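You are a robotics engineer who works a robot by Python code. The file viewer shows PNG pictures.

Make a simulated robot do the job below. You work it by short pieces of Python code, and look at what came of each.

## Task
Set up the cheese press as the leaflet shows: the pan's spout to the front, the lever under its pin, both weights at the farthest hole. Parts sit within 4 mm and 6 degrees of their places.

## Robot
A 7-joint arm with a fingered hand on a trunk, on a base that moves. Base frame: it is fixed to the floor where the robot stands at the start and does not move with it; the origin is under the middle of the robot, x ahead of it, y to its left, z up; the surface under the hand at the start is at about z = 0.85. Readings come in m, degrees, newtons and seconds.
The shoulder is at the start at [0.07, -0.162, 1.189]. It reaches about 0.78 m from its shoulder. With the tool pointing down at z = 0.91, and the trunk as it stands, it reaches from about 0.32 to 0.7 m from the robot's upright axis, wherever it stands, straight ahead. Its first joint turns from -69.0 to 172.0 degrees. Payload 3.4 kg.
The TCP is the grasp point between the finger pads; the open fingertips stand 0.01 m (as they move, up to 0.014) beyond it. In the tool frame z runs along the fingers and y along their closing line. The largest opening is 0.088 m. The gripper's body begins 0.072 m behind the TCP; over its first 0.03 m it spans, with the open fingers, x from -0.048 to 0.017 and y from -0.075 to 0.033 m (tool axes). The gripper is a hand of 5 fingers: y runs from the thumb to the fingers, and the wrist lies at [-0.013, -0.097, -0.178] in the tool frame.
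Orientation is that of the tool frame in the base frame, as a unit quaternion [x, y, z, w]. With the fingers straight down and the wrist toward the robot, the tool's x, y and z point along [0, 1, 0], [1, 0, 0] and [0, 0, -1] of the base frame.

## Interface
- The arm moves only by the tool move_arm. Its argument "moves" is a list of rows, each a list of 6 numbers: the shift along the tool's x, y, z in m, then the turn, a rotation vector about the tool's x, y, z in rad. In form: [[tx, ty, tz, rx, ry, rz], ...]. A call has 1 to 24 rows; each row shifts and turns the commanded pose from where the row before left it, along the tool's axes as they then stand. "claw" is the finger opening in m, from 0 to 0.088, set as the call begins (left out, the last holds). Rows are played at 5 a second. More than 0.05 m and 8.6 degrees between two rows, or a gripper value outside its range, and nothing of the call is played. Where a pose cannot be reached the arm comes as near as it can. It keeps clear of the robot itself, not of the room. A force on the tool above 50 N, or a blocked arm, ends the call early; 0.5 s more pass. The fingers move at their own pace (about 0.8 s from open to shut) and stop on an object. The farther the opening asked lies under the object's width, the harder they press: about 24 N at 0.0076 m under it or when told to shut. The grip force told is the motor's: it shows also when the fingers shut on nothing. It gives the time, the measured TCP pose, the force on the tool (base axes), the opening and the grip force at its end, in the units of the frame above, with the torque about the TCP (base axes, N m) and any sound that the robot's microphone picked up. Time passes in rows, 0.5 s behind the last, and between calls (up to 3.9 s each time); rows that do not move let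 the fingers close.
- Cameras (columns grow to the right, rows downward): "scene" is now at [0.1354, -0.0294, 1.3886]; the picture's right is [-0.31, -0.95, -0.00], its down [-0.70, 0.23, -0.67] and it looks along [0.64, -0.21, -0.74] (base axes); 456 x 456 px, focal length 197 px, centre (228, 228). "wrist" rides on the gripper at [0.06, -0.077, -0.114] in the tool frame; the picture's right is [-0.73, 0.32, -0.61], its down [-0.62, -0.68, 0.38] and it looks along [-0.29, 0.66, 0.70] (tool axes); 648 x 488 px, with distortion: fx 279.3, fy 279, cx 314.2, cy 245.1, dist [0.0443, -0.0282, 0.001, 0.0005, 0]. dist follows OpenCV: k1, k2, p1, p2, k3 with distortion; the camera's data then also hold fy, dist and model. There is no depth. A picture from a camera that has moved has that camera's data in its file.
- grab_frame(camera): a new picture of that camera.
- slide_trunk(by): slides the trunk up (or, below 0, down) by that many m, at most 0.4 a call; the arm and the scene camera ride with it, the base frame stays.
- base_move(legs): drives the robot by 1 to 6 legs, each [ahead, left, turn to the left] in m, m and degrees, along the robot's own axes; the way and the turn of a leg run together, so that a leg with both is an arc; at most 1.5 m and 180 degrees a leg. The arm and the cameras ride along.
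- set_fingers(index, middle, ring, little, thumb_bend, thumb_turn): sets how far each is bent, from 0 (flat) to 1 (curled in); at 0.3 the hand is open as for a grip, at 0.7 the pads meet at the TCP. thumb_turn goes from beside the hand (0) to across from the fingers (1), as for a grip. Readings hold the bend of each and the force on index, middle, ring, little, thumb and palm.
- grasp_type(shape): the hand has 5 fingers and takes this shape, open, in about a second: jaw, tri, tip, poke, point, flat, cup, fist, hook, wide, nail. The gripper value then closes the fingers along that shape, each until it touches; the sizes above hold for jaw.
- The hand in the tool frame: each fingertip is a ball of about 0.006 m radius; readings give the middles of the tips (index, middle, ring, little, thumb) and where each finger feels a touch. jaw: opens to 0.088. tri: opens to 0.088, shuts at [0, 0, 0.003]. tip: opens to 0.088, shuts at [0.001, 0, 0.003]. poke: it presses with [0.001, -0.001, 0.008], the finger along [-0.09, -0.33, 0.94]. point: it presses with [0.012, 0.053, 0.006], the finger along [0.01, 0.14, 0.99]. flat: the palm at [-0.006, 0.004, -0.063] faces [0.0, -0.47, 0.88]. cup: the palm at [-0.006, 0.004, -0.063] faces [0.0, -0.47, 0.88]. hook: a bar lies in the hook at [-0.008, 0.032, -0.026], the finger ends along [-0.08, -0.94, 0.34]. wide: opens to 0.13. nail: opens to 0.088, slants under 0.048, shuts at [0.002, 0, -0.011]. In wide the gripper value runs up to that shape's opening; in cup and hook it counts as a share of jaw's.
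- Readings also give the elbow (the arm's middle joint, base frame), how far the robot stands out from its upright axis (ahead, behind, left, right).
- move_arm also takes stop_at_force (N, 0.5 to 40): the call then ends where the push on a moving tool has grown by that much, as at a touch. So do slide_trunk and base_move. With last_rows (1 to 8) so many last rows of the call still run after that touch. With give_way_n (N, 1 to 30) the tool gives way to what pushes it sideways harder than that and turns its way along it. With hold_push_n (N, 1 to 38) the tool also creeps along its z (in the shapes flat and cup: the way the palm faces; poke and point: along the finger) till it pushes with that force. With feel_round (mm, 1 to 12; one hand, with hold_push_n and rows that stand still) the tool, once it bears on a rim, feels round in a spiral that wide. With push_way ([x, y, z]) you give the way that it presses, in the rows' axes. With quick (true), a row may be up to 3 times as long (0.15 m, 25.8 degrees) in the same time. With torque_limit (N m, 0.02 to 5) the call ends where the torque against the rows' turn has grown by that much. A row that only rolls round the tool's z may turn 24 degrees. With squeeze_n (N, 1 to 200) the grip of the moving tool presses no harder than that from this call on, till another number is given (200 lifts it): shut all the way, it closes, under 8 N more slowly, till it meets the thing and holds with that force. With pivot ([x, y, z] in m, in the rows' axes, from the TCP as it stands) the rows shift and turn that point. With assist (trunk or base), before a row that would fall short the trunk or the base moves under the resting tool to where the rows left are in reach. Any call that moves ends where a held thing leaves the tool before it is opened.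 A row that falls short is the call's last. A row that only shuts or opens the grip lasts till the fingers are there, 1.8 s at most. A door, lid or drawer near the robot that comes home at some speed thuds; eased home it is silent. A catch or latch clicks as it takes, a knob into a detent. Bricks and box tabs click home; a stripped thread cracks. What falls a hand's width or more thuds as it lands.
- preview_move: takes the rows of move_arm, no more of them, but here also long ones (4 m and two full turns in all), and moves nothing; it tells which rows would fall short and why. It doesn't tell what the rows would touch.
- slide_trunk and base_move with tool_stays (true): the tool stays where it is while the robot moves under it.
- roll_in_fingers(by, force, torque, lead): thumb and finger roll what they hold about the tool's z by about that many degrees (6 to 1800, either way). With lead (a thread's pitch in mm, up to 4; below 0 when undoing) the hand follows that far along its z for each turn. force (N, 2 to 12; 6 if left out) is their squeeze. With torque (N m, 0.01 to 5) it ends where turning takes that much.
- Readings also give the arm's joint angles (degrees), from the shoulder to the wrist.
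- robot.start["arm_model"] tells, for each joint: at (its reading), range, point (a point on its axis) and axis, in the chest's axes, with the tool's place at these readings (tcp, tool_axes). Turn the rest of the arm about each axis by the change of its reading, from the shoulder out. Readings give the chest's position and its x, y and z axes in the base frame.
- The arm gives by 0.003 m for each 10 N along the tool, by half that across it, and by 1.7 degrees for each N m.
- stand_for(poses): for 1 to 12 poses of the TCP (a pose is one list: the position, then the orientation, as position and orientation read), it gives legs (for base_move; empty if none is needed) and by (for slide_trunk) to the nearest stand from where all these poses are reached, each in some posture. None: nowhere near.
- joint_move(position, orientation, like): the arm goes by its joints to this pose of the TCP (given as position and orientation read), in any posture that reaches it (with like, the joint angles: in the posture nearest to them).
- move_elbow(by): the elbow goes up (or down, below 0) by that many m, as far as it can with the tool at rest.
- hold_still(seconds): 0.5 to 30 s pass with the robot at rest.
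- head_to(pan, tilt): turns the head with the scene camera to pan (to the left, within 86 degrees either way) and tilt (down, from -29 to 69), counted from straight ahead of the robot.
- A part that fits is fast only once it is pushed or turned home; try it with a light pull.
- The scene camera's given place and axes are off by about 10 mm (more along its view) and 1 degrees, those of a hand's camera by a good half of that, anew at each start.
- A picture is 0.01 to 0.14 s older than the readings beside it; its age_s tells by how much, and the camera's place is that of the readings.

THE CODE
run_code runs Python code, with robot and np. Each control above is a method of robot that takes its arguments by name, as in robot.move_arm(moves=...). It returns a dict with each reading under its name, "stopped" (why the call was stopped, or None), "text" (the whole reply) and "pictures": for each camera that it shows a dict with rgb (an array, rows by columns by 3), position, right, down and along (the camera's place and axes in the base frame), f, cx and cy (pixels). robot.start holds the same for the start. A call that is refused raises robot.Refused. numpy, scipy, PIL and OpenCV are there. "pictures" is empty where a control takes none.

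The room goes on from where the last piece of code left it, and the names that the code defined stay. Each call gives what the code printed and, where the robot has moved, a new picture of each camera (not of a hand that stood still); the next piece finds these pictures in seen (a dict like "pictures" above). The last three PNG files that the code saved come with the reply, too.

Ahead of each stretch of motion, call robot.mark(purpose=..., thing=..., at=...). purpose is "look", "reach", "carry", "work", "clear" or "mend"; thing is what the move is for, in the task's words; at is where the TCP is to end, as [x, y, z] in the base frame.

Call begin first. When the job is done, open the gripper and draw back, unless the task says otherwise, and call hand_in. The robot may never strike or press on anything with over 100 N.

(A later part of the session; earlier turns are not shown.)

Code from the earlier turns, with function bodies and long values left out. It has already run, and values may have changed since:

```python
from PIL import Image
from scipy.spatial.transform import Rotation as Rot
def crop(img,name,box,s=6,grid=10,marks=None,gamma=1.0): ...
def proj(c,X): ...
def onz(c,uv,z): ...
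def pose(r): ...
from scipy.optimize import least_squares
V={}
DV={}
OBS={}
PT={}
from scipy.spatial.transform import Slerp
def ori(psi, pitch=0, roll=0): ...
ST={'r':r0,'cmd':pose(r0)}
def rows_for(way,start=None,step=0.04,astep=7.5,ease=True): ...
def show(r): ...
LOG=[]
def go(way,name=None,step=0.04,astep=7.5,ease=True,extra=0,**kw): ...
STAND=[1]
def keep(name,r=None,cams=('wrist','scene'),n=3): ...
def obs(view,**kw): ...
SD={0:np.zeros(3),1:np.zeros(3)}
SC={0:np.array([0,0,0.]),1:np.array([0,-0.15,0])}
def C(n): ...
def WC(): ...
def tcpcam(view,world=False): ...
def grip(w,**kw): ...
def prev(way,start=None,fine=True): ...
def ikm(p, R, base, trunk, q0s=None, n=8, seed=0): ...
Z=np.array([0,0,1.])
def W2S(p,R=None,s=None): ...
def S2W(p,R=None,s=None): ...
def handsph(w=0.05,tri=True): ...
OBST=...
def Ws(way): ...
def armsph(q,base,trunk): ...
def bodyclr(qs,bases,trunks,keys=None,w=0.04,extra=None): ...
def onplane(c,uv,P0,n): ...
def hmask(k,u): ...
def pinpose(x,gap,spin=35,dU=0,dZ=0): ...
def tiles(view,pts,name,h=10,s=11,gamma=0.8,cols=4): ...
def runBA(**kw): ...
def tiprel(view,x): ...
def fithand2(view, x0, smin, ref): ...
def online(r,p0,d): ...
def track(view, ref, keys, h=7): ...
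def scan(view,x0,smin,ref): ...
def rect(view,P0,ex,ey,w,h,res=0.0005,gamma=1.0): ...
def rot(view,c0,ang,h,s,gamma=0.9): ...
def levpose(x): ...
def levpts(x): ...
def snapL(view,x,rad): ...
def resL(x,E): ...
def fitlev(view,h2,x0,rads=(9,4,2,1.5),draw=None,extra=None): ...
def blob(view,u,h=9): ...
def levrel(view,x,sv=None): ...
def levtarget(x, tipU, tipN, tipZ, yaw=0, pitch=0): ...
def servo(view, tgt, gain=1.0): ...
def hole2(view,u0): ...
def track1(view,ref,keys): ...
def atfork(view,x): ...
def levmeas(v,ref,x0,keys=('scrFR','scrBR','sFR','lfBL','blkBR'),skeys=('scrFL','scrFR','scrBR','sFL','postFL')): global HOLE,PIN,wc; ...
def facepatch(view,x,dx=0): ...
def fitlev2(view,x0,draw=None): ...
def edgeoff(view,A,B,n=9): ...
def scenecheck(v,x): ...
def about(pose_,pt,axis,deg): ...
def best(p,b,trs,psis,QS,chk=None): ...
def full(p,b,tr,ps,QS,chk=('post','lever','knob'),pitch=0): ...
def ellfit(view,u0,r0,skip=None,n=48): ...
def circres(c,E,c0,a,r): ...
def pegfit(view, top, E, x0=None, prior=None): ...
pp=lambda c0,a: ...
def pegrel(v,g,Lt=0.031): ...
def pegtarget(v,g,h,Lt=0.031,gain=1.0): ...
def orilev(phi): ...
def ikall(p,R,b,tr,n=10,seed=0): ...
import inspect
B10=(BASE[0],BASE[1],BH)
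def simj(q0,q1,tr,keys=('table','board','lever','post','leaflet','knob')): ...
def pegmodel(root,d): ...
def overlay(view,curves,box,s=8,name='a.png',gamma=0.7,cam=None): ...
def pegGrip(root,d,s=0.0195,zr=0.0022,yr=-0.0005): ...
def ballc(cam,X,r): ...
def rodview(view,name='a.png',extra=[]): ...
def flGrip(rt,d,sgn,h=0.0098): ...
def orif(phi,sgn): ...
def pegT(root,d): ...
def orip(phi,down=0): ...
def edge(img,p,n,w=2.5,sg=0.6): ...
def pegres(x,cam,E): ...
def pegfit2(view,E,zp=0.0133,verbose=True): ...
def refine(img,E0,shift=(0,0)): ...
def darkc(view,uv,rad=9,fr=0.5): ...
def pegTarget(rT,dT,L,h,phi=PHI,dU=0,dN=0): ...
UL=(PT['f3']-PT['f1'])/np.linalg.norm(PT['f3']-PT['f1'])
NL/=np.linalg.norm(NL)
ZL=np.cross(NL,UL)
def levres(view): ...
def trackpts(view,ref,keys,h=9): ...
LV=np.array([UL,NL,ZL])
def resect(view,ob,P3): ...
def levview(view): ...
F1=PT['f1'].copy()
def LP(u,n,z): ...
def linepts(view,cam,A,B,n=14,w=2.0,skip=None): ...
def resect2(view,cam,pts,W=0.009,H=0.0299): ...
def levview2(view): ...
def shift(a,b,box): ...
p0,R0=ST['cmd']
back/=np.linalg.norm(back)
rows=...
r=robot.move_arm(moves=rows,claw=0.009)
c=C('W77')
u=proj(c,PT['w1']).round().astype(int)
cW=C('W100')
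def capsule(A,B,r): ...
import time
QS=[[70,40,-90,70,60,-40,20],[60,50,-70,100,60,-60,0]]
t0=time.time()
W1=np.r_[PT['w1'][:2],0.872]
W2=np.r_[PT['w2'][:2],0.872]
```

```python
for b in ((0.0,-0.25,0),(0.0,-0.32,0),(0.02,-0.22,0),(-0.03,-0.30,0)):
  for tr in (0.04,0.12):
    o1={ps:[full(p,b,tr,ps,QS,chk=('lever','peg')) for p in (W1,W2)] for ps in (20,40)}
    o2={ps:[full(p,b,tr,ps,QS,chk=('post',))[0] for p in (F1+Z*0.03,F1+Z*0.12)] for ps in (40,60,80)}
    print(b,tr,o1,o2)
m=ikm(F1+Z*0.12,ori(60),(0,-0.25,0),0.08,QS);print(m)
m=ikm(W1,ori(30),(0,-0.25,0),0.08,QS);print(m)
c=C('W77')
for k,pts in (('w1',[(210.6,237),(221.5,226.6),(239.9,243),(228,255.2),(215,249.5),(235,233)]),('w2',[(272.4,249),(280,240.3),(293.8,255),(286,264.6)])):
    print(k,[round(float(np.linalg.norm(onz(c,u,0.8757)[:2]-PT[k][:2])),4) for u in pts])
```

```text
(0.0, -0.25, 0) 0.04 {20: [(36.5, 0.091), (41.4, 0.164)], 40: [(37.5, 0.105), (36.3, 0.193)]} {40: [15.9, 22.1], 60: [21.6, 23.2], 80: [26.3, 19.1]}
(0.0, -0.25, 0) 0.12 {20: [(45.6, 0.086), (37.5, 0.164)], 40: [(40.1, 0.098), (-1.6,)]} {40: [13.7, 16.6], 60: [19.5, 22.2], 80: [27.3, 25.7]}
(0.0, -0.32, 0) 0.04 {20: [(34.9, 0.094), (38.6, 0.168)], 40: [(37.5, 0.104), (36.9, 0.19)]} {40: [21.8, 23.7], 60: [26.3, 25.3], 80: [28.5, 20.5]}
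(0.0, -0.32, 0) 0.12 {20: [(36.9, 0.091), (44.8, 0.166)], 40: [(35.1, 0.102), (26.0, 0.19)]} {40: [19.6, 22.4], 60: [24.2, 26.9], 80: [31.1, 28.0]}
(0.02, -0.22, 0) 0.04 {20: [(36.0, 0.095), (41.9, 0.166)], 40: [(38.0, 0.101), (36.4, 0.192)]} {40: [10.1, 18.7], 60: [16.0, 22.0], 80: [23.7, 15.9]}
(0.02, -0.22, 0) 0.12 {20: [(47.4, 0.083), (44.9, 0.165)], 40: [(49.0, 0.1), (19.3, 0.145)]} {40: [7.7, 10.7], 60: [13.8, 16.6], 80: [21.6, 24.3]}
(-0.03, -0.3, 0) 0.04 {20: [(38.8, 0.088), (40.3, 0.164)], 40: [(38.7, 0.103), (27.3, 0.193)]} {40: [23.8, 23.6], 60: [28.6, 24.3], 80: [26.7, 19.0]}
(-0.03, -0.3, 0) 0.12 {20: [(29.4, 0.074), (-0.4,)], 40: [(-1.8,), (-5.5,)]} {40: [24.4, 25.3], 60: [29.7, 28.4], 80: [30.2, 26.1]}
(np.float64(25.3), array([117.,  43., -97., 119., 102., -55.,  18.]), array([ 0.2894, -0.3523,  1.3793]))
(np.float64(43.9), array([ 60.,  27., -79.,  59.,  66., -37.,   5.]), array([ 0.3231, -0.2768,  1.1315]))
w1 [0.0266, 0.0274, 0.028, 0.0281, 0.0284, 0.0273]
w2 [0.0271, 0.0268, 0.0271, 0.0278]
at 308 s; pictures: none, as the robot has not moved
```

```python
q0=np.array(ST['r']['joint angles']);TR=0.124
for P1 in ([0.27,-0.30,1.20],[0.30,-0.28,1.23],[0.26,-0.36,1.17]):
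  for ps in (30,45):
    m=ikm(P1,ori(ps),B10,TR,[[80,35,-85,100,70,-55,10]]);print(P1,ps,m)
    simj(q0,m[1],TR,keys=('table','board','lever','post','leaflet','knob','peg'))
    bs=[(B10[0]+0.21*s,B10[1]-0.19*s,0) for s in np.linspace(0,1,11)]
    print('  drive',bodyclr([m[1]]*11,bs,[TR]*11,keys=('table','board','lever','post','leaflet','peg'),w=0.02))
```

```text
[0.27, -0.3, 1.2] 30 (np.float64(22.5), array([ 110.,   63., -101.,  118.,   84.,  -59.,   29.]), array([ 0.2263, -0.4258,  1.3642]))
  dev 0.135 from [ 0.354 -0.275  1.116] to [ 0.272 -0.303  1.201] min [ 0.272 -0.315  1.116] max [ 0.449 -0.275  1.204] {'table': (0.161, 0, 11), 'board': (0.151, 0, 11), 'peg': (0.018, 4, 18), 'lever': (0.035, 2, 38)}
  drive {'peg': (0.101, 3, 18), 'lever': (0.114, 4, 18)}
[0.27, -0.3, 1.2] 45 (np.float64(24.0), array([106.,  63., -97., 113.,  96., -57.,   5.]), array([ 0.2275, -0.4267,  1.3553]))
  dev 0.128 from [ 0.354 -0.275  1.116] to [ 0.271 -0.298  1.2  ] min [ 0.271 -0.332  1.116] max [ 0.454 -0.275  1.2  ] {'table': (0.161, 0, 11), 'board': (0.151, 0, 11), 'peg': (0.02, 4, 18), 'lever': (0.03, 2, 38)}
  drive {'peg': (0.099, 3, 26), 'lever': (0.112, 4, 18)}
[0.3, -0.28, 1.23] 30 (np.float64(22.3), array([ 114.,   56., -103.,  110.,   89.,  -59.,   28.]), array([ 0.2522, -0.4018,  1.3897]))
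  dev 0.138 from [ 0.354 -0.275  1.116] to [ 0.3   -0.285  1.226] min [ 0.3   -0.3    1.116] max [ 0.464 -0.275  1.226] {'table': (0.161, 0, 11), 'board': (0.151, 0, 11), 'peg': (0.012, 4, 18), 'lever': (0.033, 2, 38)}
  drive {'peg': (0.084, 3, 18), 'lever': (0.122, 3, 18)}
[0.3, -0.28, 1.23] 45 (np.float64(23.1), array([111.,  56., -99., 105., 101., -58.,   4.]), array([ 0.2548, -0.4029,  1.3794]))
  dev 0.137 from [ 0.354 -0.275  1.116] to [ 0.299 -0.279  1.232] min [ 0.299 -0.321  1.116] max [ 0.468 -0.275  1.232] {'table': (0.161, 0, 11), 'board': (0.151, 0, 11), 'peg': (0.016, 4, 18), 'lever': (0.028, 2, 38)}
  drive {'peg': (0.086, 3, 18), 'lever': (0.128, 3, 26)}
[0.26, -0.36, 1.17] 30 (np.float64(23.5), array([ 99.,  73., -94., 118.,  85., -58.,  17.]), array([ 0.1837, -0.4509,  1.3307]))
  dev 0.137 from [ 0.354 -0.275  1.116] to [ 0.256 -0.357  1.166] min [ 0.256 -0.383  1.116] max [ 0.441 -0.275  1.178] {'table': (0.161, 0, 11), 'board': (0.151, 0, 11), 'peg': (0.028, 4, 18), 'lever': (0.032, 2, 38)}
  drive {'peg': (0.136, 2, 22), 'lever': (0.128, 3, 18)}
[0.26, -0.36, 1.17] 45 (np.float64(24.0), array([ 98.,  73., -92., 112.,  98., -57.,  -7.]), array([ 0.188 , -0.4494,  1.3285]))
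  dev 0.147 from [ 0.354 -0.275  1.116] to [ 0.261 -0.361  1.174] min [ 0.261 -0.404  1.116] max [ 0.445 -0.275  1.174] {'table': (0.161, 0, 11), 'board': (0.151, 0, 11), 'peg': (0.031, 3, 18), 'lever': (0.027, 3, 38)}
  drive {'peg': (0.141, 2, 22), 'lever': (0.134, 3, 18)}
at 308 s; pictures: none, as the robot has not moved
```

```python
for legs in ([(0.03,-0.125),(0.18,-0.065)],[(0.0,-0.13),(0.21,-0.06)],[(0.02,-0.15),(0.19,-0.04)]):
    bs=[];b=np.array(B10[:2])
    for l in legs:
        bs+=[(*(b+np.array(l)*s),0) for s in np.linspace(0,1,9)];b=b+l
    print(legs,b,bodyclr([q0]*len(bs),bs,[TR]*len(bs),keys=('table','board','lever','post','leaflet','peg'),w=0.012),bodyclr([q0]*(len(bs)-5),bs[5:],[TR]*len(bs),keys=('lever','peg'),w=0.012))
b=(0.003,-0.32,0)
m=ikm(W1+Z*0.09,ori(25),b,TR,[[50,30,-70,70,60,-40,0]]);print(m)
qs=[q0+(m[1]-q0)*s for s in np.linspace(0,1,31)];P_=np.array([armsph(q,b,TR)[1] for q in qs]);print(P_[::3].round(3),bodyclr(qs,[b]*31,[TR]*31,keys=('table','board','lever','leaflet','peg'),w=0.07))
```

```text
[(0.03, -0.125), (0.18, -0.065)] [ 0.0031 -0.3195] {'table': (0.1, 17, 60), 'board': (0.133, 11, 61), 'peg': (0.051, 1, 18), 'leaflet': (0.198, 17, 18), 'lever': (0.033, 3, 38)} {'peg': (0.077, 0, 18), 'lever': (0.048, 0, 38)}
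[(0.0, -0.13), (0.21, -0.06)] [ 0.0031 -0.3195] {'table': (0.1, 17, 60), 'board': (0.137, 12, 61), 'peg': (0.052, 0, 38), 'leaflet': (0.198, 17, 18), 'lever': (0.04, 2, 38)} {'peg': (0.091, 0, 18), 'lever': (0.062, 0, 38)}
[(0.02, -0.15), (0.19, -0.04)] [ 0.0031 -0.3195] {'table': (0.1, 17, 60), 'board': (0.142, 4, 61), 'peg': (0.052, 0, 38), 'leaflet': (0.198, 17, 18), 'lever': (0.036, 2, 38)} {'peg': (0.094, 0, 18), 'lever': (0.064, 0, 38)}
(np.float64(34.6), array([ 66.,  22., -82.,  68.,  52., -46.,  29.]), array([ 0.3416, -0.2527,  1.1942]))
[[ 0.564 -0.464  1.116]
 [ 0.597 -0.475  1.1  ]
 [ 0.625 -0.479  1.078]
 [ 0.646 -0.477  1.051]
 [ 0.66  -0.468  1.024]
 [ 0.667 -0.454  0.999]
 [ 0.667 -0.437  0.979]
 [ 0.661 -0.417  0.964]
 [ 0.652 -0.396  0.957]
 [ 0.64  -0.375  0.958]
 [ 0.627 -0.354  0.967]] {'table': (0.085, 23, 38), 'board': (0.126, 30, 38), 'peg': (0.088, 30, 61), 'leaflet': (0.052, 24, 18), 'lever': (0.073, 30, 61)}
at 308 s; pictures: none, as the robot has not moved
```

```python
robot.mark(purpose='reach',thing='first weight',at=W2S(W1).round(3).tolist())
r=robot.base_move(legs=[[0.0,-0.13,0],[0.21,-0.06,0]]);ST['r']=r;ST['cmd']=pose(r);show(r)
o=r['robot x, y, heading'];print(o)
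SC[11]=np.array([o[0],o[1],0.]);SD[11]=np.r_[(S2W(SC[11])-SC[11])[:2],SD[10][2]];STAND[0]=11
keep('101',n=3)
c=C('S101');ks=['scrFL','scrFR','scrBR','scrBL','f2','f3','w1','w2','postFL','postFR','eTF','eTB']
pp={k:proj(c,PT[k]) for k in ks};print(pp)
tiles('S101',pp,'a.png',h=8,s=14)
```

```text
t 310.6 p [ 0.5331 -0.4629  1.1148] err mm [0. 0. 0.] deg [0. 0. 0.] F [0.2, 0.0, -1.8] T [-0.04, -0.01, 0.01] w 0.0112 g 0.1 ff [0.0, 0.0, 0.1, 0.0, 0.0, 0.1] stopped None
   q [18.1, 34.8, -42.5, 91.4, -119.1, -50.2, 143.6] elbow [0.1384, -0.6333, 1.0654] chest [-0.0274, -0.3124, 1.3121]
[-0.0273, -0.3109, -1.0]
{'scrFL': array([ 59.6831, 304.64  ]), 'scrFR': array([190.8723, 282.7875]), 'scrBR': array([188.3081, 246.9741]), 'scrBL': array([ 71.4036, 264.1402]), 'f2': array([139.8561, 231.9426]), 'f3': array([115.6702, 235.1368]), 'w1': array([195.3041, 214.6413]), 'w2': array([224.9064, 206.2417]), 'postFL': array([-10.7028, 257.4119]), 'postFR': array([ 12.3429, 254.2655]), 'eTF': array([180.0162, 229.6964]), 'eTB': array([179.7163, 223.8105])}
at 311 s; pictures: scene, wrist, a.png
```

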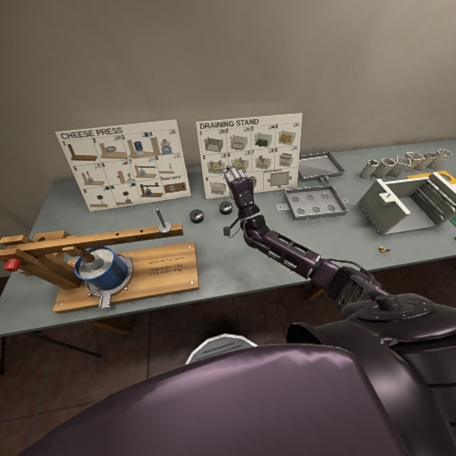

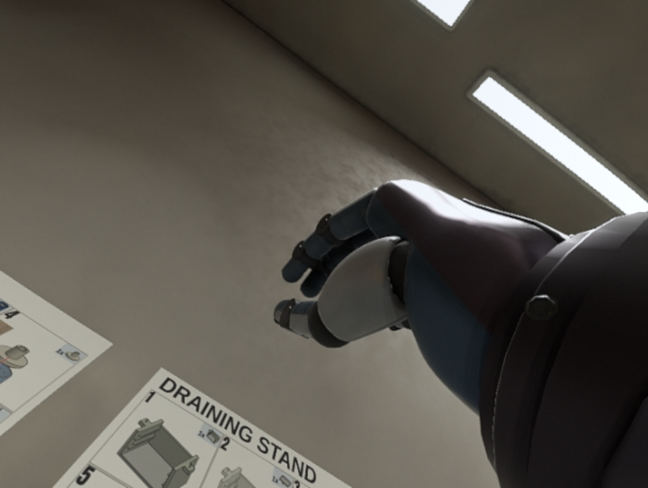

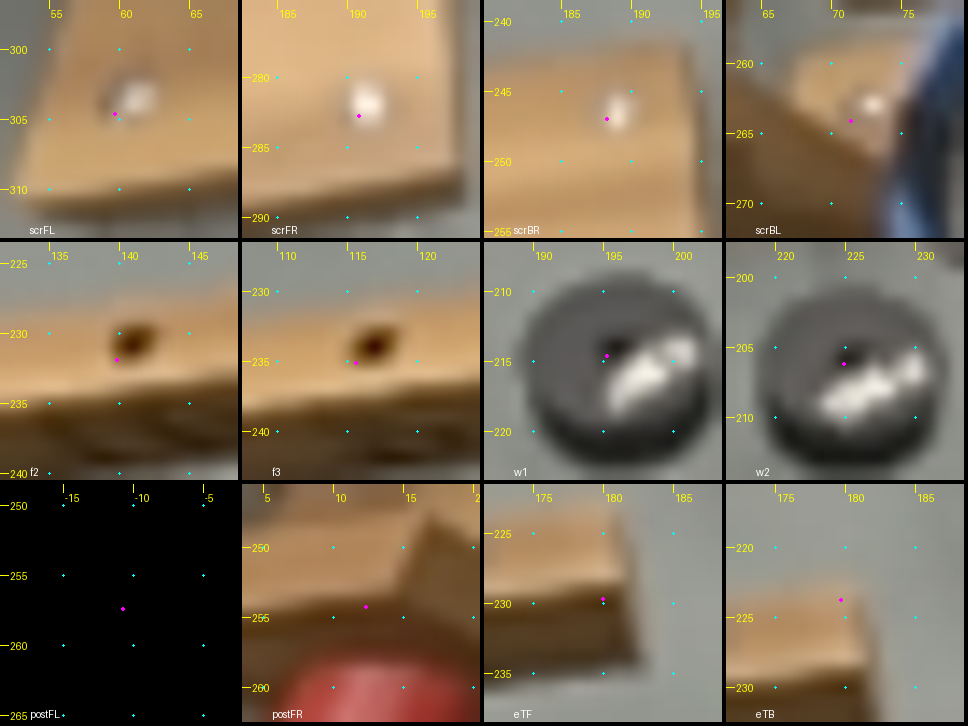

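```python
obs('S101',scrFL=(60.8,303.6),scrFR=(191.4,281.9),scrBR=(188.9,246.3),f2=(141.0,230.7),f3=(117.0,233.9),w1=(196.1,213.9),w2=(225.5,205.5),eTF=(181.5,228.4))
runBA(verbose=False);wc=WC();print(SD[11],PT['w1'],PT['w2'],PT['f1'])
print({k:(proj(C('S101'),PT[k])-OBS[k]['S101']).round(1).tolist() for k in OBS if 'S101' in OBS[k]})
B11=(*S2W(SC[11])[:2],-1.0+np.degrees(SD[11][2]));print(B11)
W1=np.r_[PT['w1'][:2],0.872];W2=np.r_[PT['w2'][:2],0.872]
pc,Rc=S2W(*ST['cmd'])
way=Ws([(np.array([0.60,-0.41,1.04]),ori(22,35)),(W1+Z*0.06,ori(25))])
print(robot.preview_move(moves=rows_for(way,ease=False))['text'])
for p,R in [(pc,Rc),(np.array([0.585,-0.44,1.08]),ori(15,62)),(np.array([0.60,-0.41,1.04]),ori(22,35)),(W1+Z*0.06,ori(25))]:
    print(ikall(p,R,B11,0.124))
```

```text
[ 0.0225 -0.0064  0.0152] [ 0.6236 -0.3548  0.8753] [ 0.6351 -0.4809  0.8753] [ 0.4207 -0.2673  1.0968]
{'scrFR': [0.3, -0.1], 'w2': [-0.0, 0.1], 'scrBR': [0.1, -0.2], 'scrFL': [0.0, -0.0], 'w1': [-0.2, 0.1], 'f2': [0.1, 0.1], 'f3': [0.0, 0.0], 'eTF': [-0.3, 0.1]}
(np.float64(-0.004842542054410343), np.float64(-0.3172769495033313), np.float64(-0.13036531720662392))
every row is in reach
fingertips at the last pose, as now bent (base frame): [[0.605, -0.347, 0.93], [0.612, -0.36, 0.93], [0.602, -0.38, 0.98], [0.606, -0.39, 0.985], [0.588, -0.363, 0.931]]
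[(36.9, [14, 29, -33, 91, 50, 44, -30]), (28.4, [19, 35, -44, 91, -118, -51, 144])]
[(42.0, [17, 33, -33, 102, -58, -19, 93]), (42.0, [22, 39, -43, 102, 118, 26, -77]), (42.0, [35, 46, -62, 102, -63, -38, 115]), (23.1, [9, 0, 4, 102, -119, 22, 124])]
[(44.9, [41, 40, -56, 99, 6, -32, 52]), (12.7, [19, -2, 4, 99, -151, 53, 150]), (5.5, [80, 43, -114, 99, 159, 37, -66])]
[(41.3, [73, 18, -104, 60, 64, -32, 34]), (37.4, [61, 18, -77, 60, 51, -44, 22]), (26.8, [74, 18, -105, 60, -116, 31, -145]), (17.8, [84, 13, -129, 60, 75, -19, 45])]
at 311 s; pictures: scene, wrist
```

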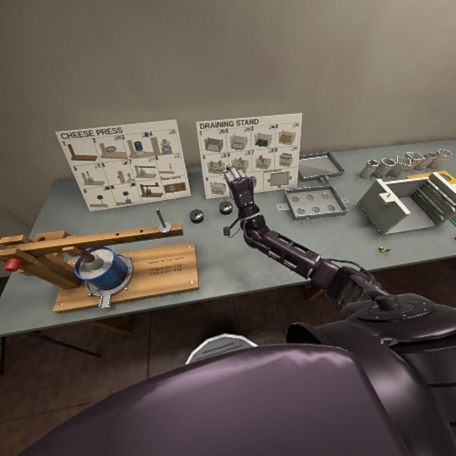

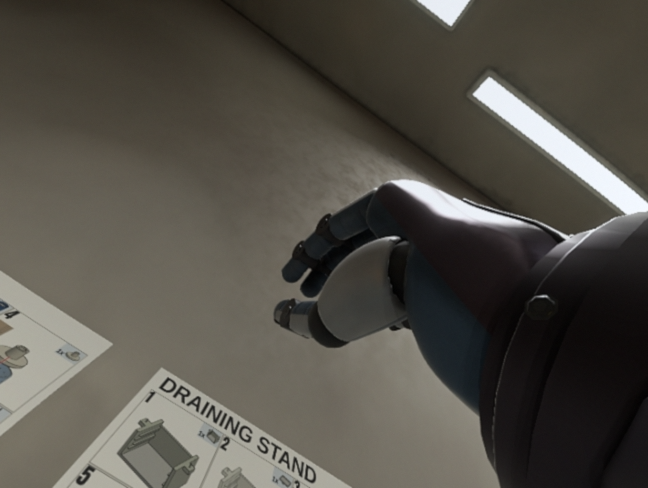

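```python
way=Ws([(np.array([0.60,-0.41,1.04]),ori(22,35)),(W1+Z*0.05,ori(25))])
r=go(way,'102',claw=0.074,extra=1)
c=C('W102');pw,Rw=tcpcam('W102',True);t=np.array(r['fingertips']);print(pw,S2W(*pose(r))[0],r['fingertips'])
def ring(cn,r,n=48,R=np.eye(3)):
    t=np.linspace(0,2*np.pi,n);return np.array(cn)+r*np.c_[np.cos(t),np.sin(t),0*t]@R.T
u=proj(c,PT['w1']).round().astype(int)
overlay('W102',[ring(PT['w1'],0.0275),ring(PT['w1'],0.005,16),ring(PT['w1']-Z*0.025,0.0275)],(u[0]-60,u[1]-55,u[0]+60,u[1]+55),8,gamma=0.6)
```

```text
t 314.8 p [ 0.5981 -0.361   0.9224] err mm [-2.4 -3.   0.4] deg [ 0.3  0.2 -0.2] F [-0.1, -0.2, -0.5] T [-0.01, 0.01, 0.01] w 0.0741 g 0.0 ff [0.0, 0.0, 0.1, 0.1, 0.0, 0.0] stopped None
   q [69.8, 19.1, -99.0, 59.1, 60.4, -33.3, 32.5] elbow [0.3209, -0.5528, 1.2037] chest [-0.0264, -0.3113, 1.3135]
   > joints allow a turn about the tool's z of: [80.0, 0.0]
[ 0.6217 -0.3561  0.9208] [ 0.6212 -0.3579  0.9224] [[0.0069, 0.0426, 0.0032], [-0.0064, 0.0432, 0.0043], [-0.0212, -0.0056, -0.0471], [-0.0308, -0.0071, -0.0524], [0.0003, -0.0436, 0.0025]]
at 315 s; pictures: scene, wrist, a.png
```

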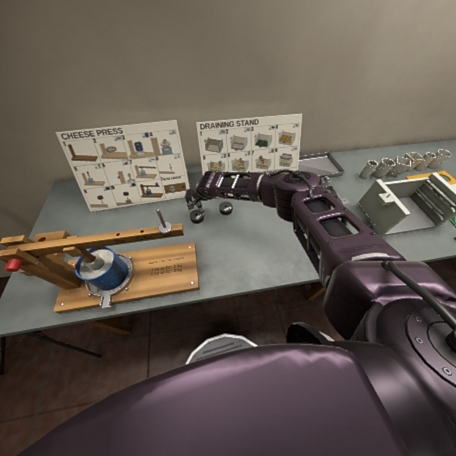

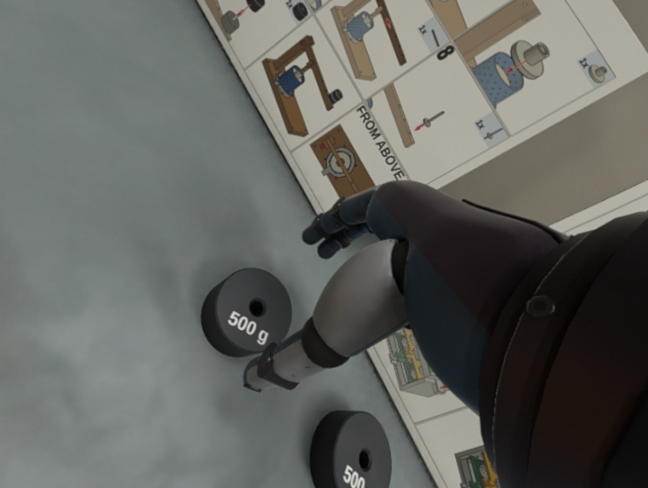

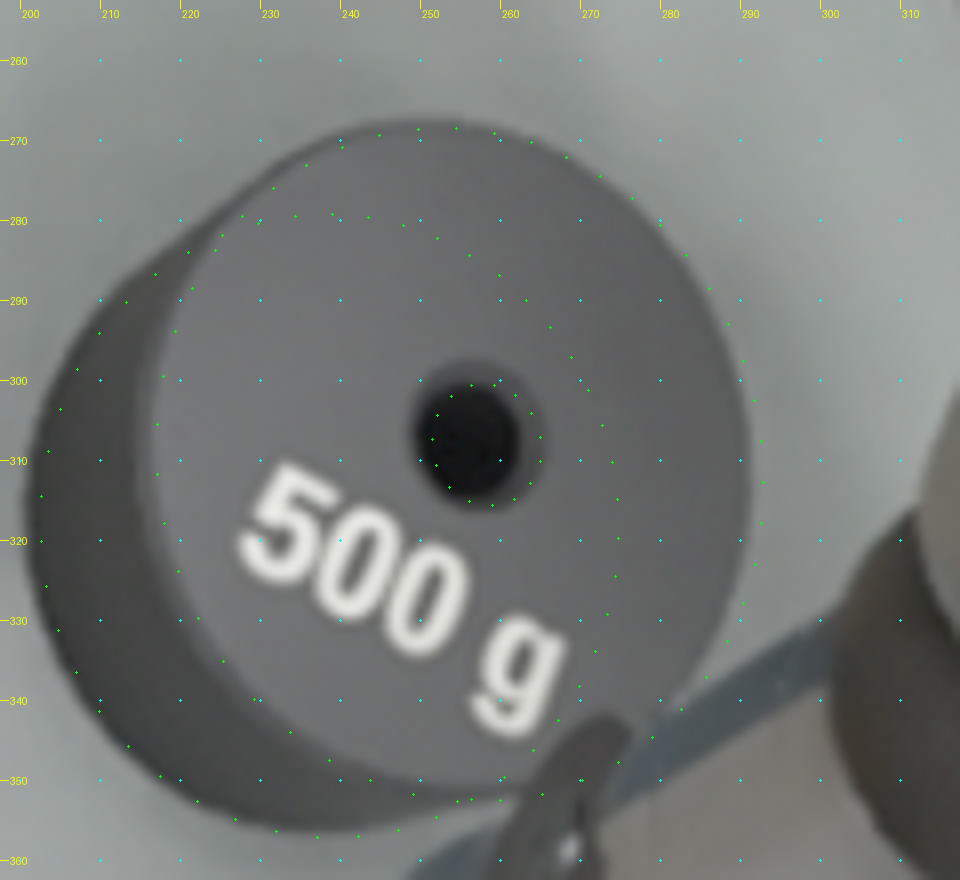

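```python
w1c=onz(c,(256.9,307.0),0.8755);print(w1c)
G=(np.r_[w1c[:2],0.8695]+ori(25)@[0,0.0005,0],ori(25))
pc,Rc=servo('W102',G)
r=go(Ws([(pc,Rc)]),step=0.02)
r=grip(0.0,squeeze_n=200)
keep('103',n=2)
crop(V['W103']['rgb'],'a.png',(210,230,370,390),6,gamma=0.6)
```

```text
[ 0.6229 -0.3537  0.8755]
t 315.9 p [ 0.6021 -0.3578  0.8703] err mm [-0.1 -2.4 -0.4] deg [0.4 0.  0.1] F [0.6, -0.4, -0.1] T [-0.03, -0.01, -0.02] w 0.0741 g 0.1 ff [0.0, 0.0, 0.1, 0.1, 0.1, 0.0] stopped None
   q [63.8, 12.6, -98.0, 44.1, 66.6, -26.4, 21.0] elbow [0.3108, -0.5151, 1.1763] chest [-0.0262, -0.3109, 1.3135]
   > joints allow a turn about the tool's z of: [0.0, 0.0]
t 317.4 p [ 0.602  -0.3577  0.8703] err mm [-0.2 -2.3 -0.4] deg [0.4 0.  0.1] F [-0.1, 0.8, 0.1] T [0.0, -0.01, 0.0] w 0.0494 g 23.7 ff [3.9, 4.0, 0.0, 0.0, 7.2, 0.0] stopped None
   q [63.8, 12.6, -98.1, 44.2, 66.4, -26.4, 21.3] elbow [0.3108, -0.5151, 1.1763] chest [-0.0262, -0.311, 1.3134]
   > mean force: [0.27, 0.07, -0.1]
   > touch: [[0.0051, 0.024, 0.0033], [-0.007, 0.0224, 0.0033], -, -, [-0.0003, -0.0309, 0.0031]]
   > joints allow a turn about the tool's z of: [0.0, 0.0]
   tips [[0.0083, 0.0276, 0.0029], [-0.0073, 0.0267, 0.0029], [-0.0212, -0.0056, -0.0471], [-0.0316, -0.0067, -0.0531], [0.0012, -0.0354, 0.0036]] [0.5, 0.51, 0.96, 0.97, 0.45, 0.99]
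at 317 s; pictures: scene, wrist, a.png
```

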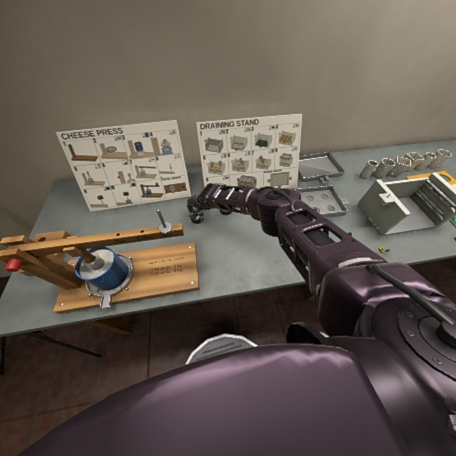

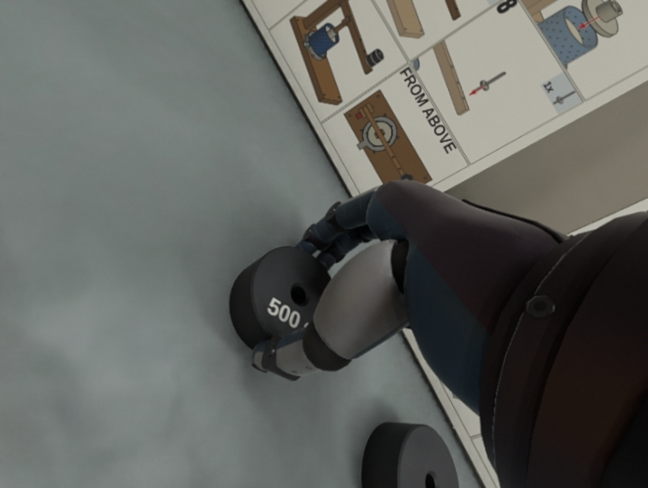

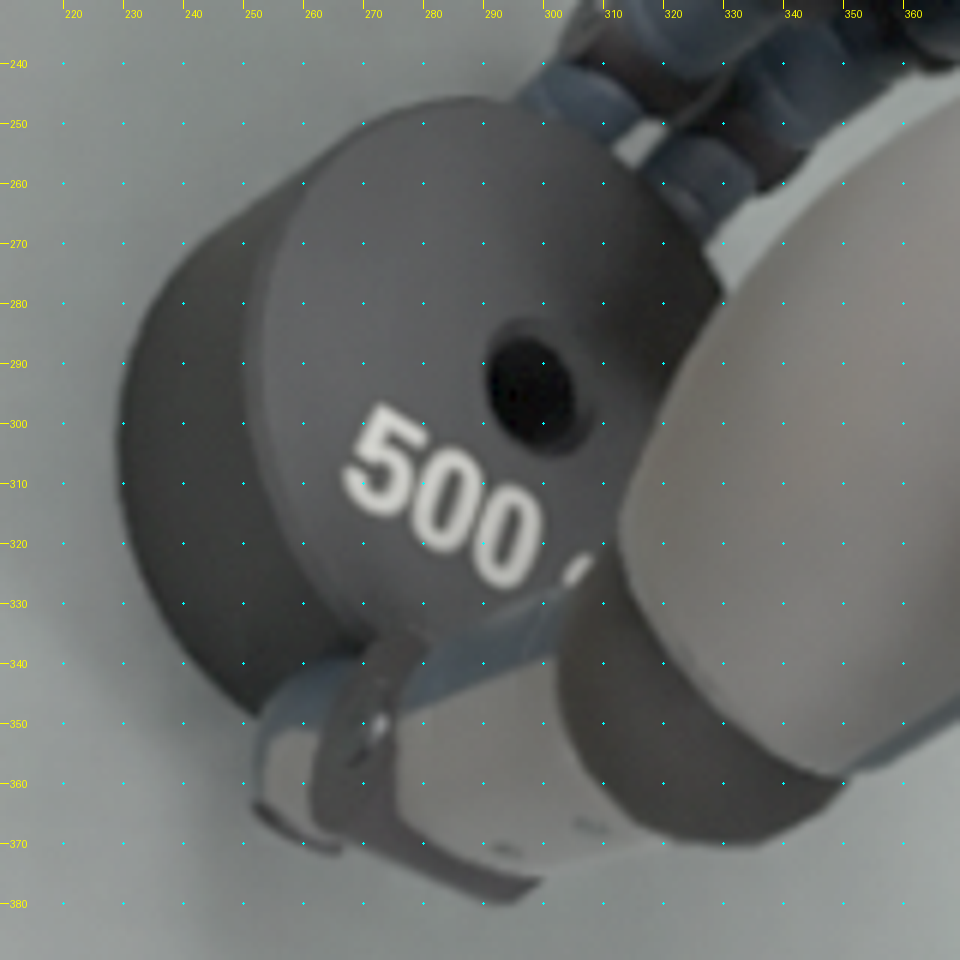

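```python
robot.mark(purpose='carry',thing='first weight',at=W2S(F1+Z*0.024).round(3).tolist())
p0,R0=ST['cmd']
rows=[[0]*6]*2+rows_for([(p0+Z*0.03,R0)],step=0.01,ease=False)
r=robot.move_arm(moves=rows);ST['r']=r;LOG.append(r);ST['cmd']=(p0+Z*0.03,R0);show(r);print(r['fingertips'])
keep('104',n=3)
crop(V['W104']['rgb'],'a.png',(210,230,370,390),6,gamma=0.6)
```

```text
t 319.0 p [ 0.601  -0.3559  0.9006] err mm [-1.2 -0.5 -0.1] deg [0.4 0.  0.1] F [-0.5, 0.6, -4.7] T [0.01, 0.0, -0.01] w 0.0413 g 23.6 ff [11.2, 12.8, 0.0, 0.1, 23.5, 0.1] stopped None
   q [66.9, 16.6, -97.6, 53.8, 60.8, -31.0, 28.9] elbow [0.3141, -0.5351, 1.193] chest [-0.026, -0.3119, 1.3139]
   > touch: [[0.0071, 0.0219, 0.0032], [-0.0073, 0.0226, 0.0022], -, -, [-0.0013, -0.0312, 0.0028]]
   > joints allow a turn about the tool's z of: [70.0, 0.0]
[[0.0077, 0.0257, 0.0027], [-0.0071, 0.0256, 0.0031], [-0.0211, -0.0051, -0.0553], [-0.0311, -0.0051, -0.0586], [0.0007, -0.0343, 0.0033]]
at 319 s; pictures: scene, wrist, a.png
```

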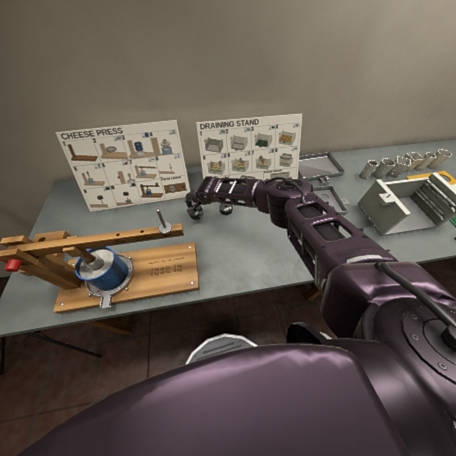

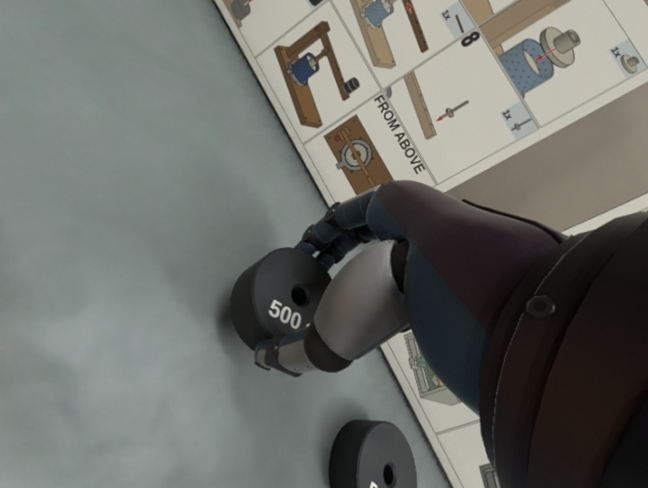

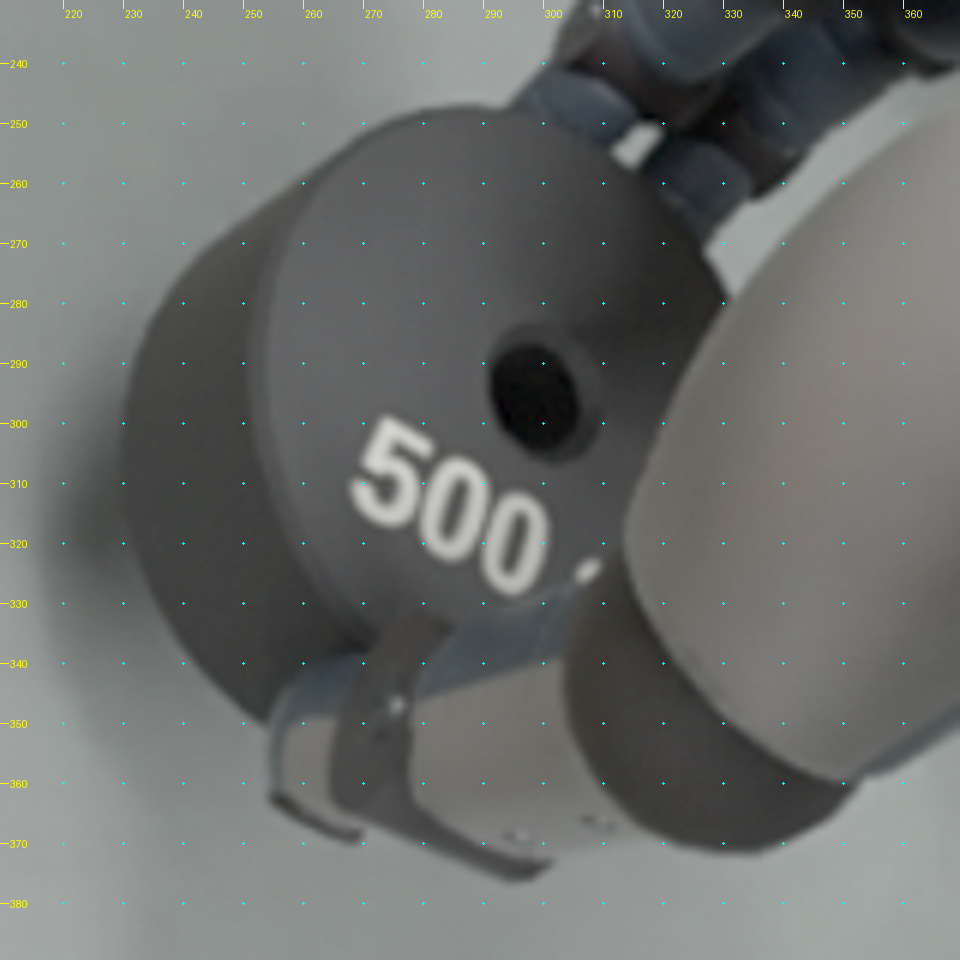

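```python
wT=onplane(wc,(300.0,295.2),np.array([0,0,-0.0052]),Z);print('weight top centre in tool',wT)
pc,Rc=S2W(*ST['cmd'])
PSI=58;Rp=ori(PSI);PTOP=F1+ZL*0.0698
tgt=PTOP+Z*0.014-Rp@(wT+[0,0,0.025]);print(tgt)
wayW=[(np.array([0.605,-0.352,1.04]),ori(32)),(np.array([0.55,-0.335,1.16]),ori(44)),(np.array([0.475,-0.30,1.213]),ori(53)),(tgt,Rp)]
def pathclr(start,way,extra=None,w=0.05,keys=('lever','peg','leaflet','post')):
    P_=[start]+way;H=handsph(w,True)
    if extra is not None:H=np.r_[H,extra]
    best={}
    for i in range(len(way)):
        sl=Slerp([0,1],Rot.from_matrix([P_[i][1],P_[i+1][1]]))
        for s in np.linspace(0,1,12):
            p=P_[i][0]*(1-s)+P_[i+1][0]*s;R=sl(s).as_matrix();A=H[:,:3]@R.T+p
            for k in keys:
                d=OBST[k](A)-H[:,3];j=d.argmin()
                if k not in best or d[j]<best[k][0]:best[k]=(round(float(d[j]),3),i,round(s,1),int(j))
    return best
WS=np.array([[*(wT+[0.019*np.cos(a),0.019*np.sin(a),0.016]),0.009] for a in np.linspace(0,6.28,12)])
print(pathclr((pc,Rc),wayW,WS))
if prev(Ws(wayW)):
    r=go(Ws(wayW),step=0.035,extra=1);keep('105',n=3);print(r['fingertips'])
    Image.fromarray(V['W105']['rgb']).resize((1296,976),Image.BICUBIC).save('c.png')
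```

```text
weight top centre in tool [ 0.0003 -0.0035 -0.0052]
[ 0.4227 -0.265   1.2004]
{'lever': (0.062, 0, np.float64(0.6), 43), 'peg': (0.015, 3, np.float64(0.7), 48), 'leaflet': (0.075, 0, np.float64(0.0), 12), 'post': (0.287, 3, np.float64(1.0), 0)}
11 rows: every row is in reach
t 322.7 p [ 0.3993 -0.2657  1.2007] err mm [-1.6 -0.6  0.3] deg [ 0.3 -0.1 -0.1] F [-0.6, -0.2, -5.5] T [-0.01, -0.01, 0.02] w 0.0407 g 23.7 ff [11.2, 12.8, 0.0, 0.1, 23.3, 0.1] stopped None
   q [100.9, 31.0, -89.1, 118.0, 81.1, -59.4, 34.8] elbow [0.3123, -0.6118, 1.3682] chest [-0.028, -0.3123, 1.3152]
   > touch: [[0.0072, 0.0237, 0.0026], [-0.0073, 0.0223, 0.0035], -, -, [0.0002, -0.0301, 0.0033]]
   > joints allow a turn about the tool's z of: [120.0, -90.0]
[[0.0077, 0.0257, 0.0027], [-0.0071, 0.0256, 0.0031], [-0.0215, -0.0034, -0.0548], [-0.0316, -0.0049, -0.0592], [0.0007, -0.0343, 0.0033]]
at 323 s; pictures: scene, wrist, c.png
```

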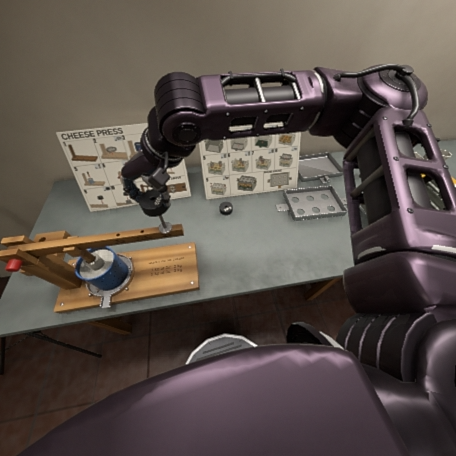

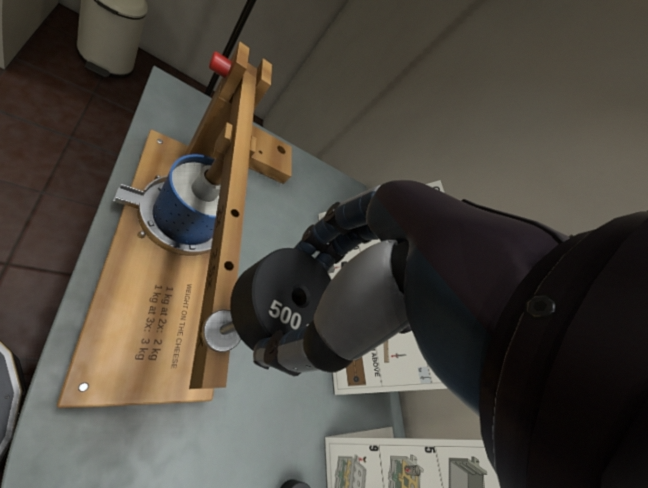

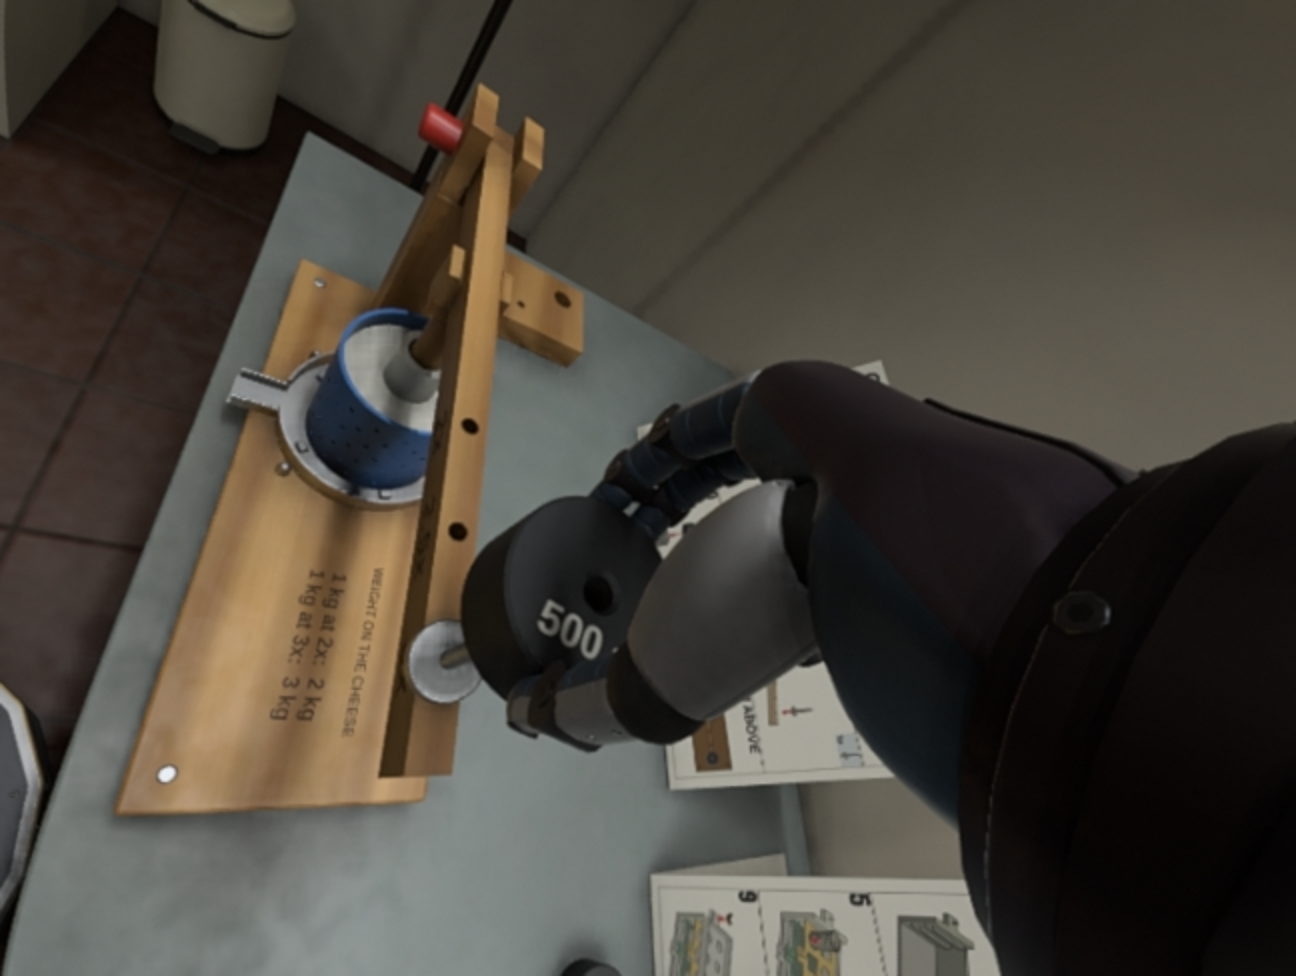

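```python
c=C('W105')
ks=['f2','f3','eTF','eTB','eBF','scrFR','scrFL','postFR','postBR','postFL','postBL'];pp={k:proj(c,PT[k]) for k in ks}
tiles('W105',pp,'a.png',h=8,s=14)
overlay('W105',pegmodel(F1+ZL*0.005,ZL),(195,235,345,385),7,gamma=0.55,name='b.png')
print(darkc('W105',pp['f2']),darkc('W105',pp['f3']))
```

```text
(array([228.4444, 265.472 ]), np.int64(70)) (array([234.6251, 212.7215]), np.int64(49))
at 323 s; pictures: a.png, b.png
```

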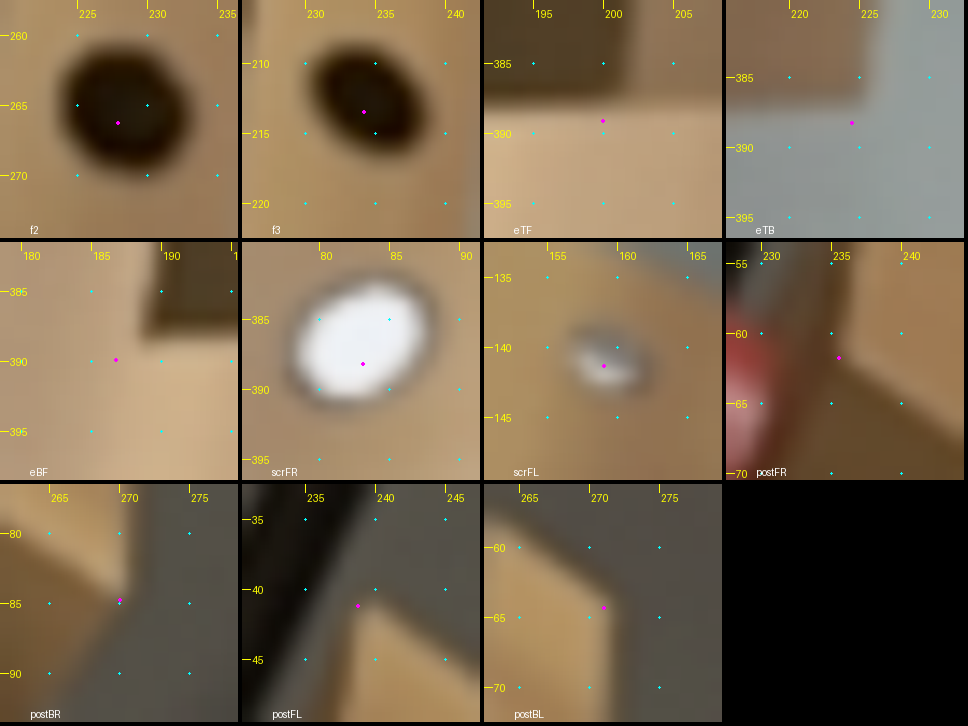

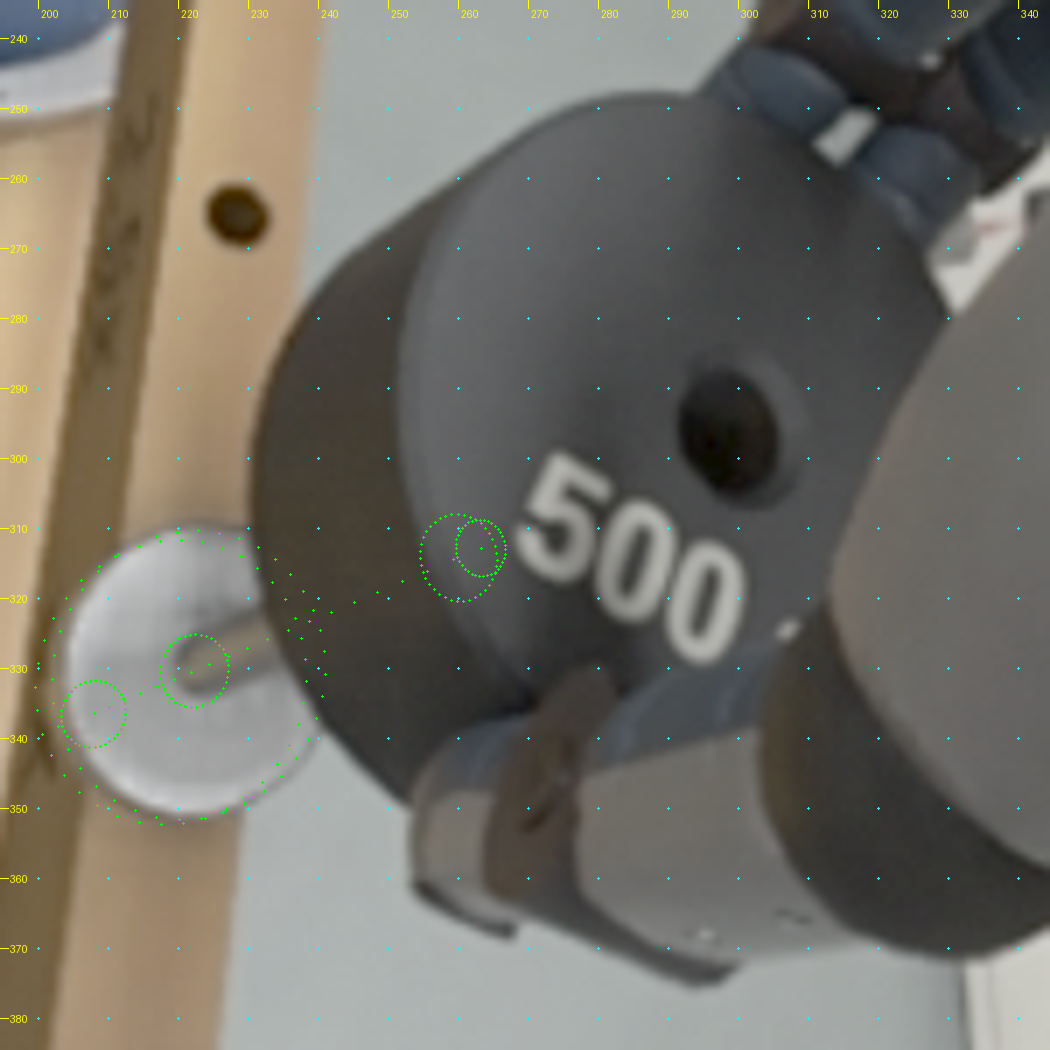

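```python
obs('W105',f2=(228.44,265.47),f3=(234.63,212.72),eTF=(201.6,388.1),eTB=(225.4,387.2),eBF=(188.5,388.5),scrFR=(82.9,386.7),scrFL=(159.0,140.8),postFR=(235.6,61.8),postBR=(270.5,84.9),postFL=(238.9,40.2),postBL=(271.6,63.7))
obs('W102',w1=(256.9,307.0))
runBA(verbose=False);wc=WC()
c=C('W105');print({k:(proj(c,PT[k])-OBS[k]['W105']).round(1).tolist() for k in OBS if 'W105' in OBS[k]},DV['W105'],SD[11])
def circfit(view,cam,pts,z,c0,r0,w=2.0,fixr=False):
    img=V[view]['rgb'];uc=proj(cam,c0);E=[edge(img,u,np.array(u)-uc,w=w) for u in pts]
    X=np.array([onz(cam,u,z) for u in E])[:,:2]
    s=least_squares(lambda x:np.r_[np.linalg.norm(X-x[:2],axis=1)-x[2],(x[2]-r0)*(30 if fixr else 0)],[*c0[:2],r0],x_scale=0.001);return s.x,(s.fun*1000).round(1)
fl=circfit('W105',c,[(229,310),(222,309.3),(214,311),(207.5,316),(204.3,324),(204,333),(207,342),(213,348.5),(221,351.2),(229,350),(235,346),(238.5,341.5)],1.0968+0.0047,F1+Z*0.005,0.0155);print('flange',fl,PT['f1'])
c2=C('W102')
print('w top',circfit('W102',c2,[(232,274.5),(240,269.2),(250,267.4),(262,268.8),(274,275),(284,286),(290,300),(291.3,315),(288,330),(284,337)],0.8745,PT['w1'],0.0275))
print('w bot',circfit('W102',c2,[(212,288),(205,298),(200.8,312),(202,327),(208,341),(218,351),(232,356),(244,355.5)],0.8515,PT['w1']-Z*0.025,0.0275))
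for zt in (-0.006,-0.0045,-0.003):
    print(zt,'top',circfit('W105',wc,[(270,252.5),(277,249),(285,247.5),(291,247.7),(315.5,258),(328,274.5),(329.5,277.5)],zt+0.001,np.array([0,-0.004,zt]),0.0275,w=1.5)[0].round(4),'bot',circfit('W105',wc,[(244,271),(237.5,278.5),(232.7,288),(230.3,302),(231,315),(234.5,327),(240,337.5),(246,344.5),(251,348.7)],zt+0.024,np.array([0,-0.004,zt+0.025]),0.0275)[0].round(4),'hole',onz(wc,(300.3,296.0),zt).round(4))
```

```text
{'postFL': [0.2, 0.5], 'postFR': [0.3, -0.5], 'postBR': [-0.2, -0.5], 'postBL': [-0.3, 0.2], 'scrFR': [0.5, 0.5], 'scrFL': [0.1, -0.1], 'f2': [0.1, -0.0], 'f3': [0.1, 0.1], 'eTF': [-0.2, -0.2], 'eTB': [0.0, -0.1], 'eBF': [-0.4, 0.2]} [-0.0005  0.     -0.0001 -0.0008 -0.0012 -0.    ] [ 0.0224 -0.007   0.015 ]
flange (array([ 0.422 , -0.2677,  0.0156]), array([-0.4, -0.2,  0.1,  0.5,  0. , -0.1,  0.1, -0.1, -0.2, -0.6,  0.4,  0.4,  0. ])) [ 0.421  -0.2674  1.0968]
w top (array([ 0.6235, -0.3548,  0.028 ]), array([-0.1,  0.1,  0. ,  0.1, -0.1, -0. , -0. ,  0. ,  0.1, -0. ,  0. ]))
w bot (array([ 0.6228, -0.3547,  0.0276]), array([ 0.1, -0.1, -0. ,  0. ,  0.1, -0. ,  0. , -0. ,  0. ]))
-0.006 top [ 0.0009 -0.0025  0.0262] bot [ 0.0007 -0.0044  0.0273] hole [ 0.0003 -0.0042 -0.006 ]
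-0.0045 top [ 0.0002 -0.0016  0.0266] bot [ 0.0001 -0.0036  0.0276] hole [-0.0004 -0.0032 -0.0045]
-0.003 top [-0.0006 -0.0008  0.0271] bot [-0.0004 -0.0028  0.0279] hole [-0.0011 -0.0023 -0.003 ]
at 323 s; pictures: none, as the robot has not moved
```

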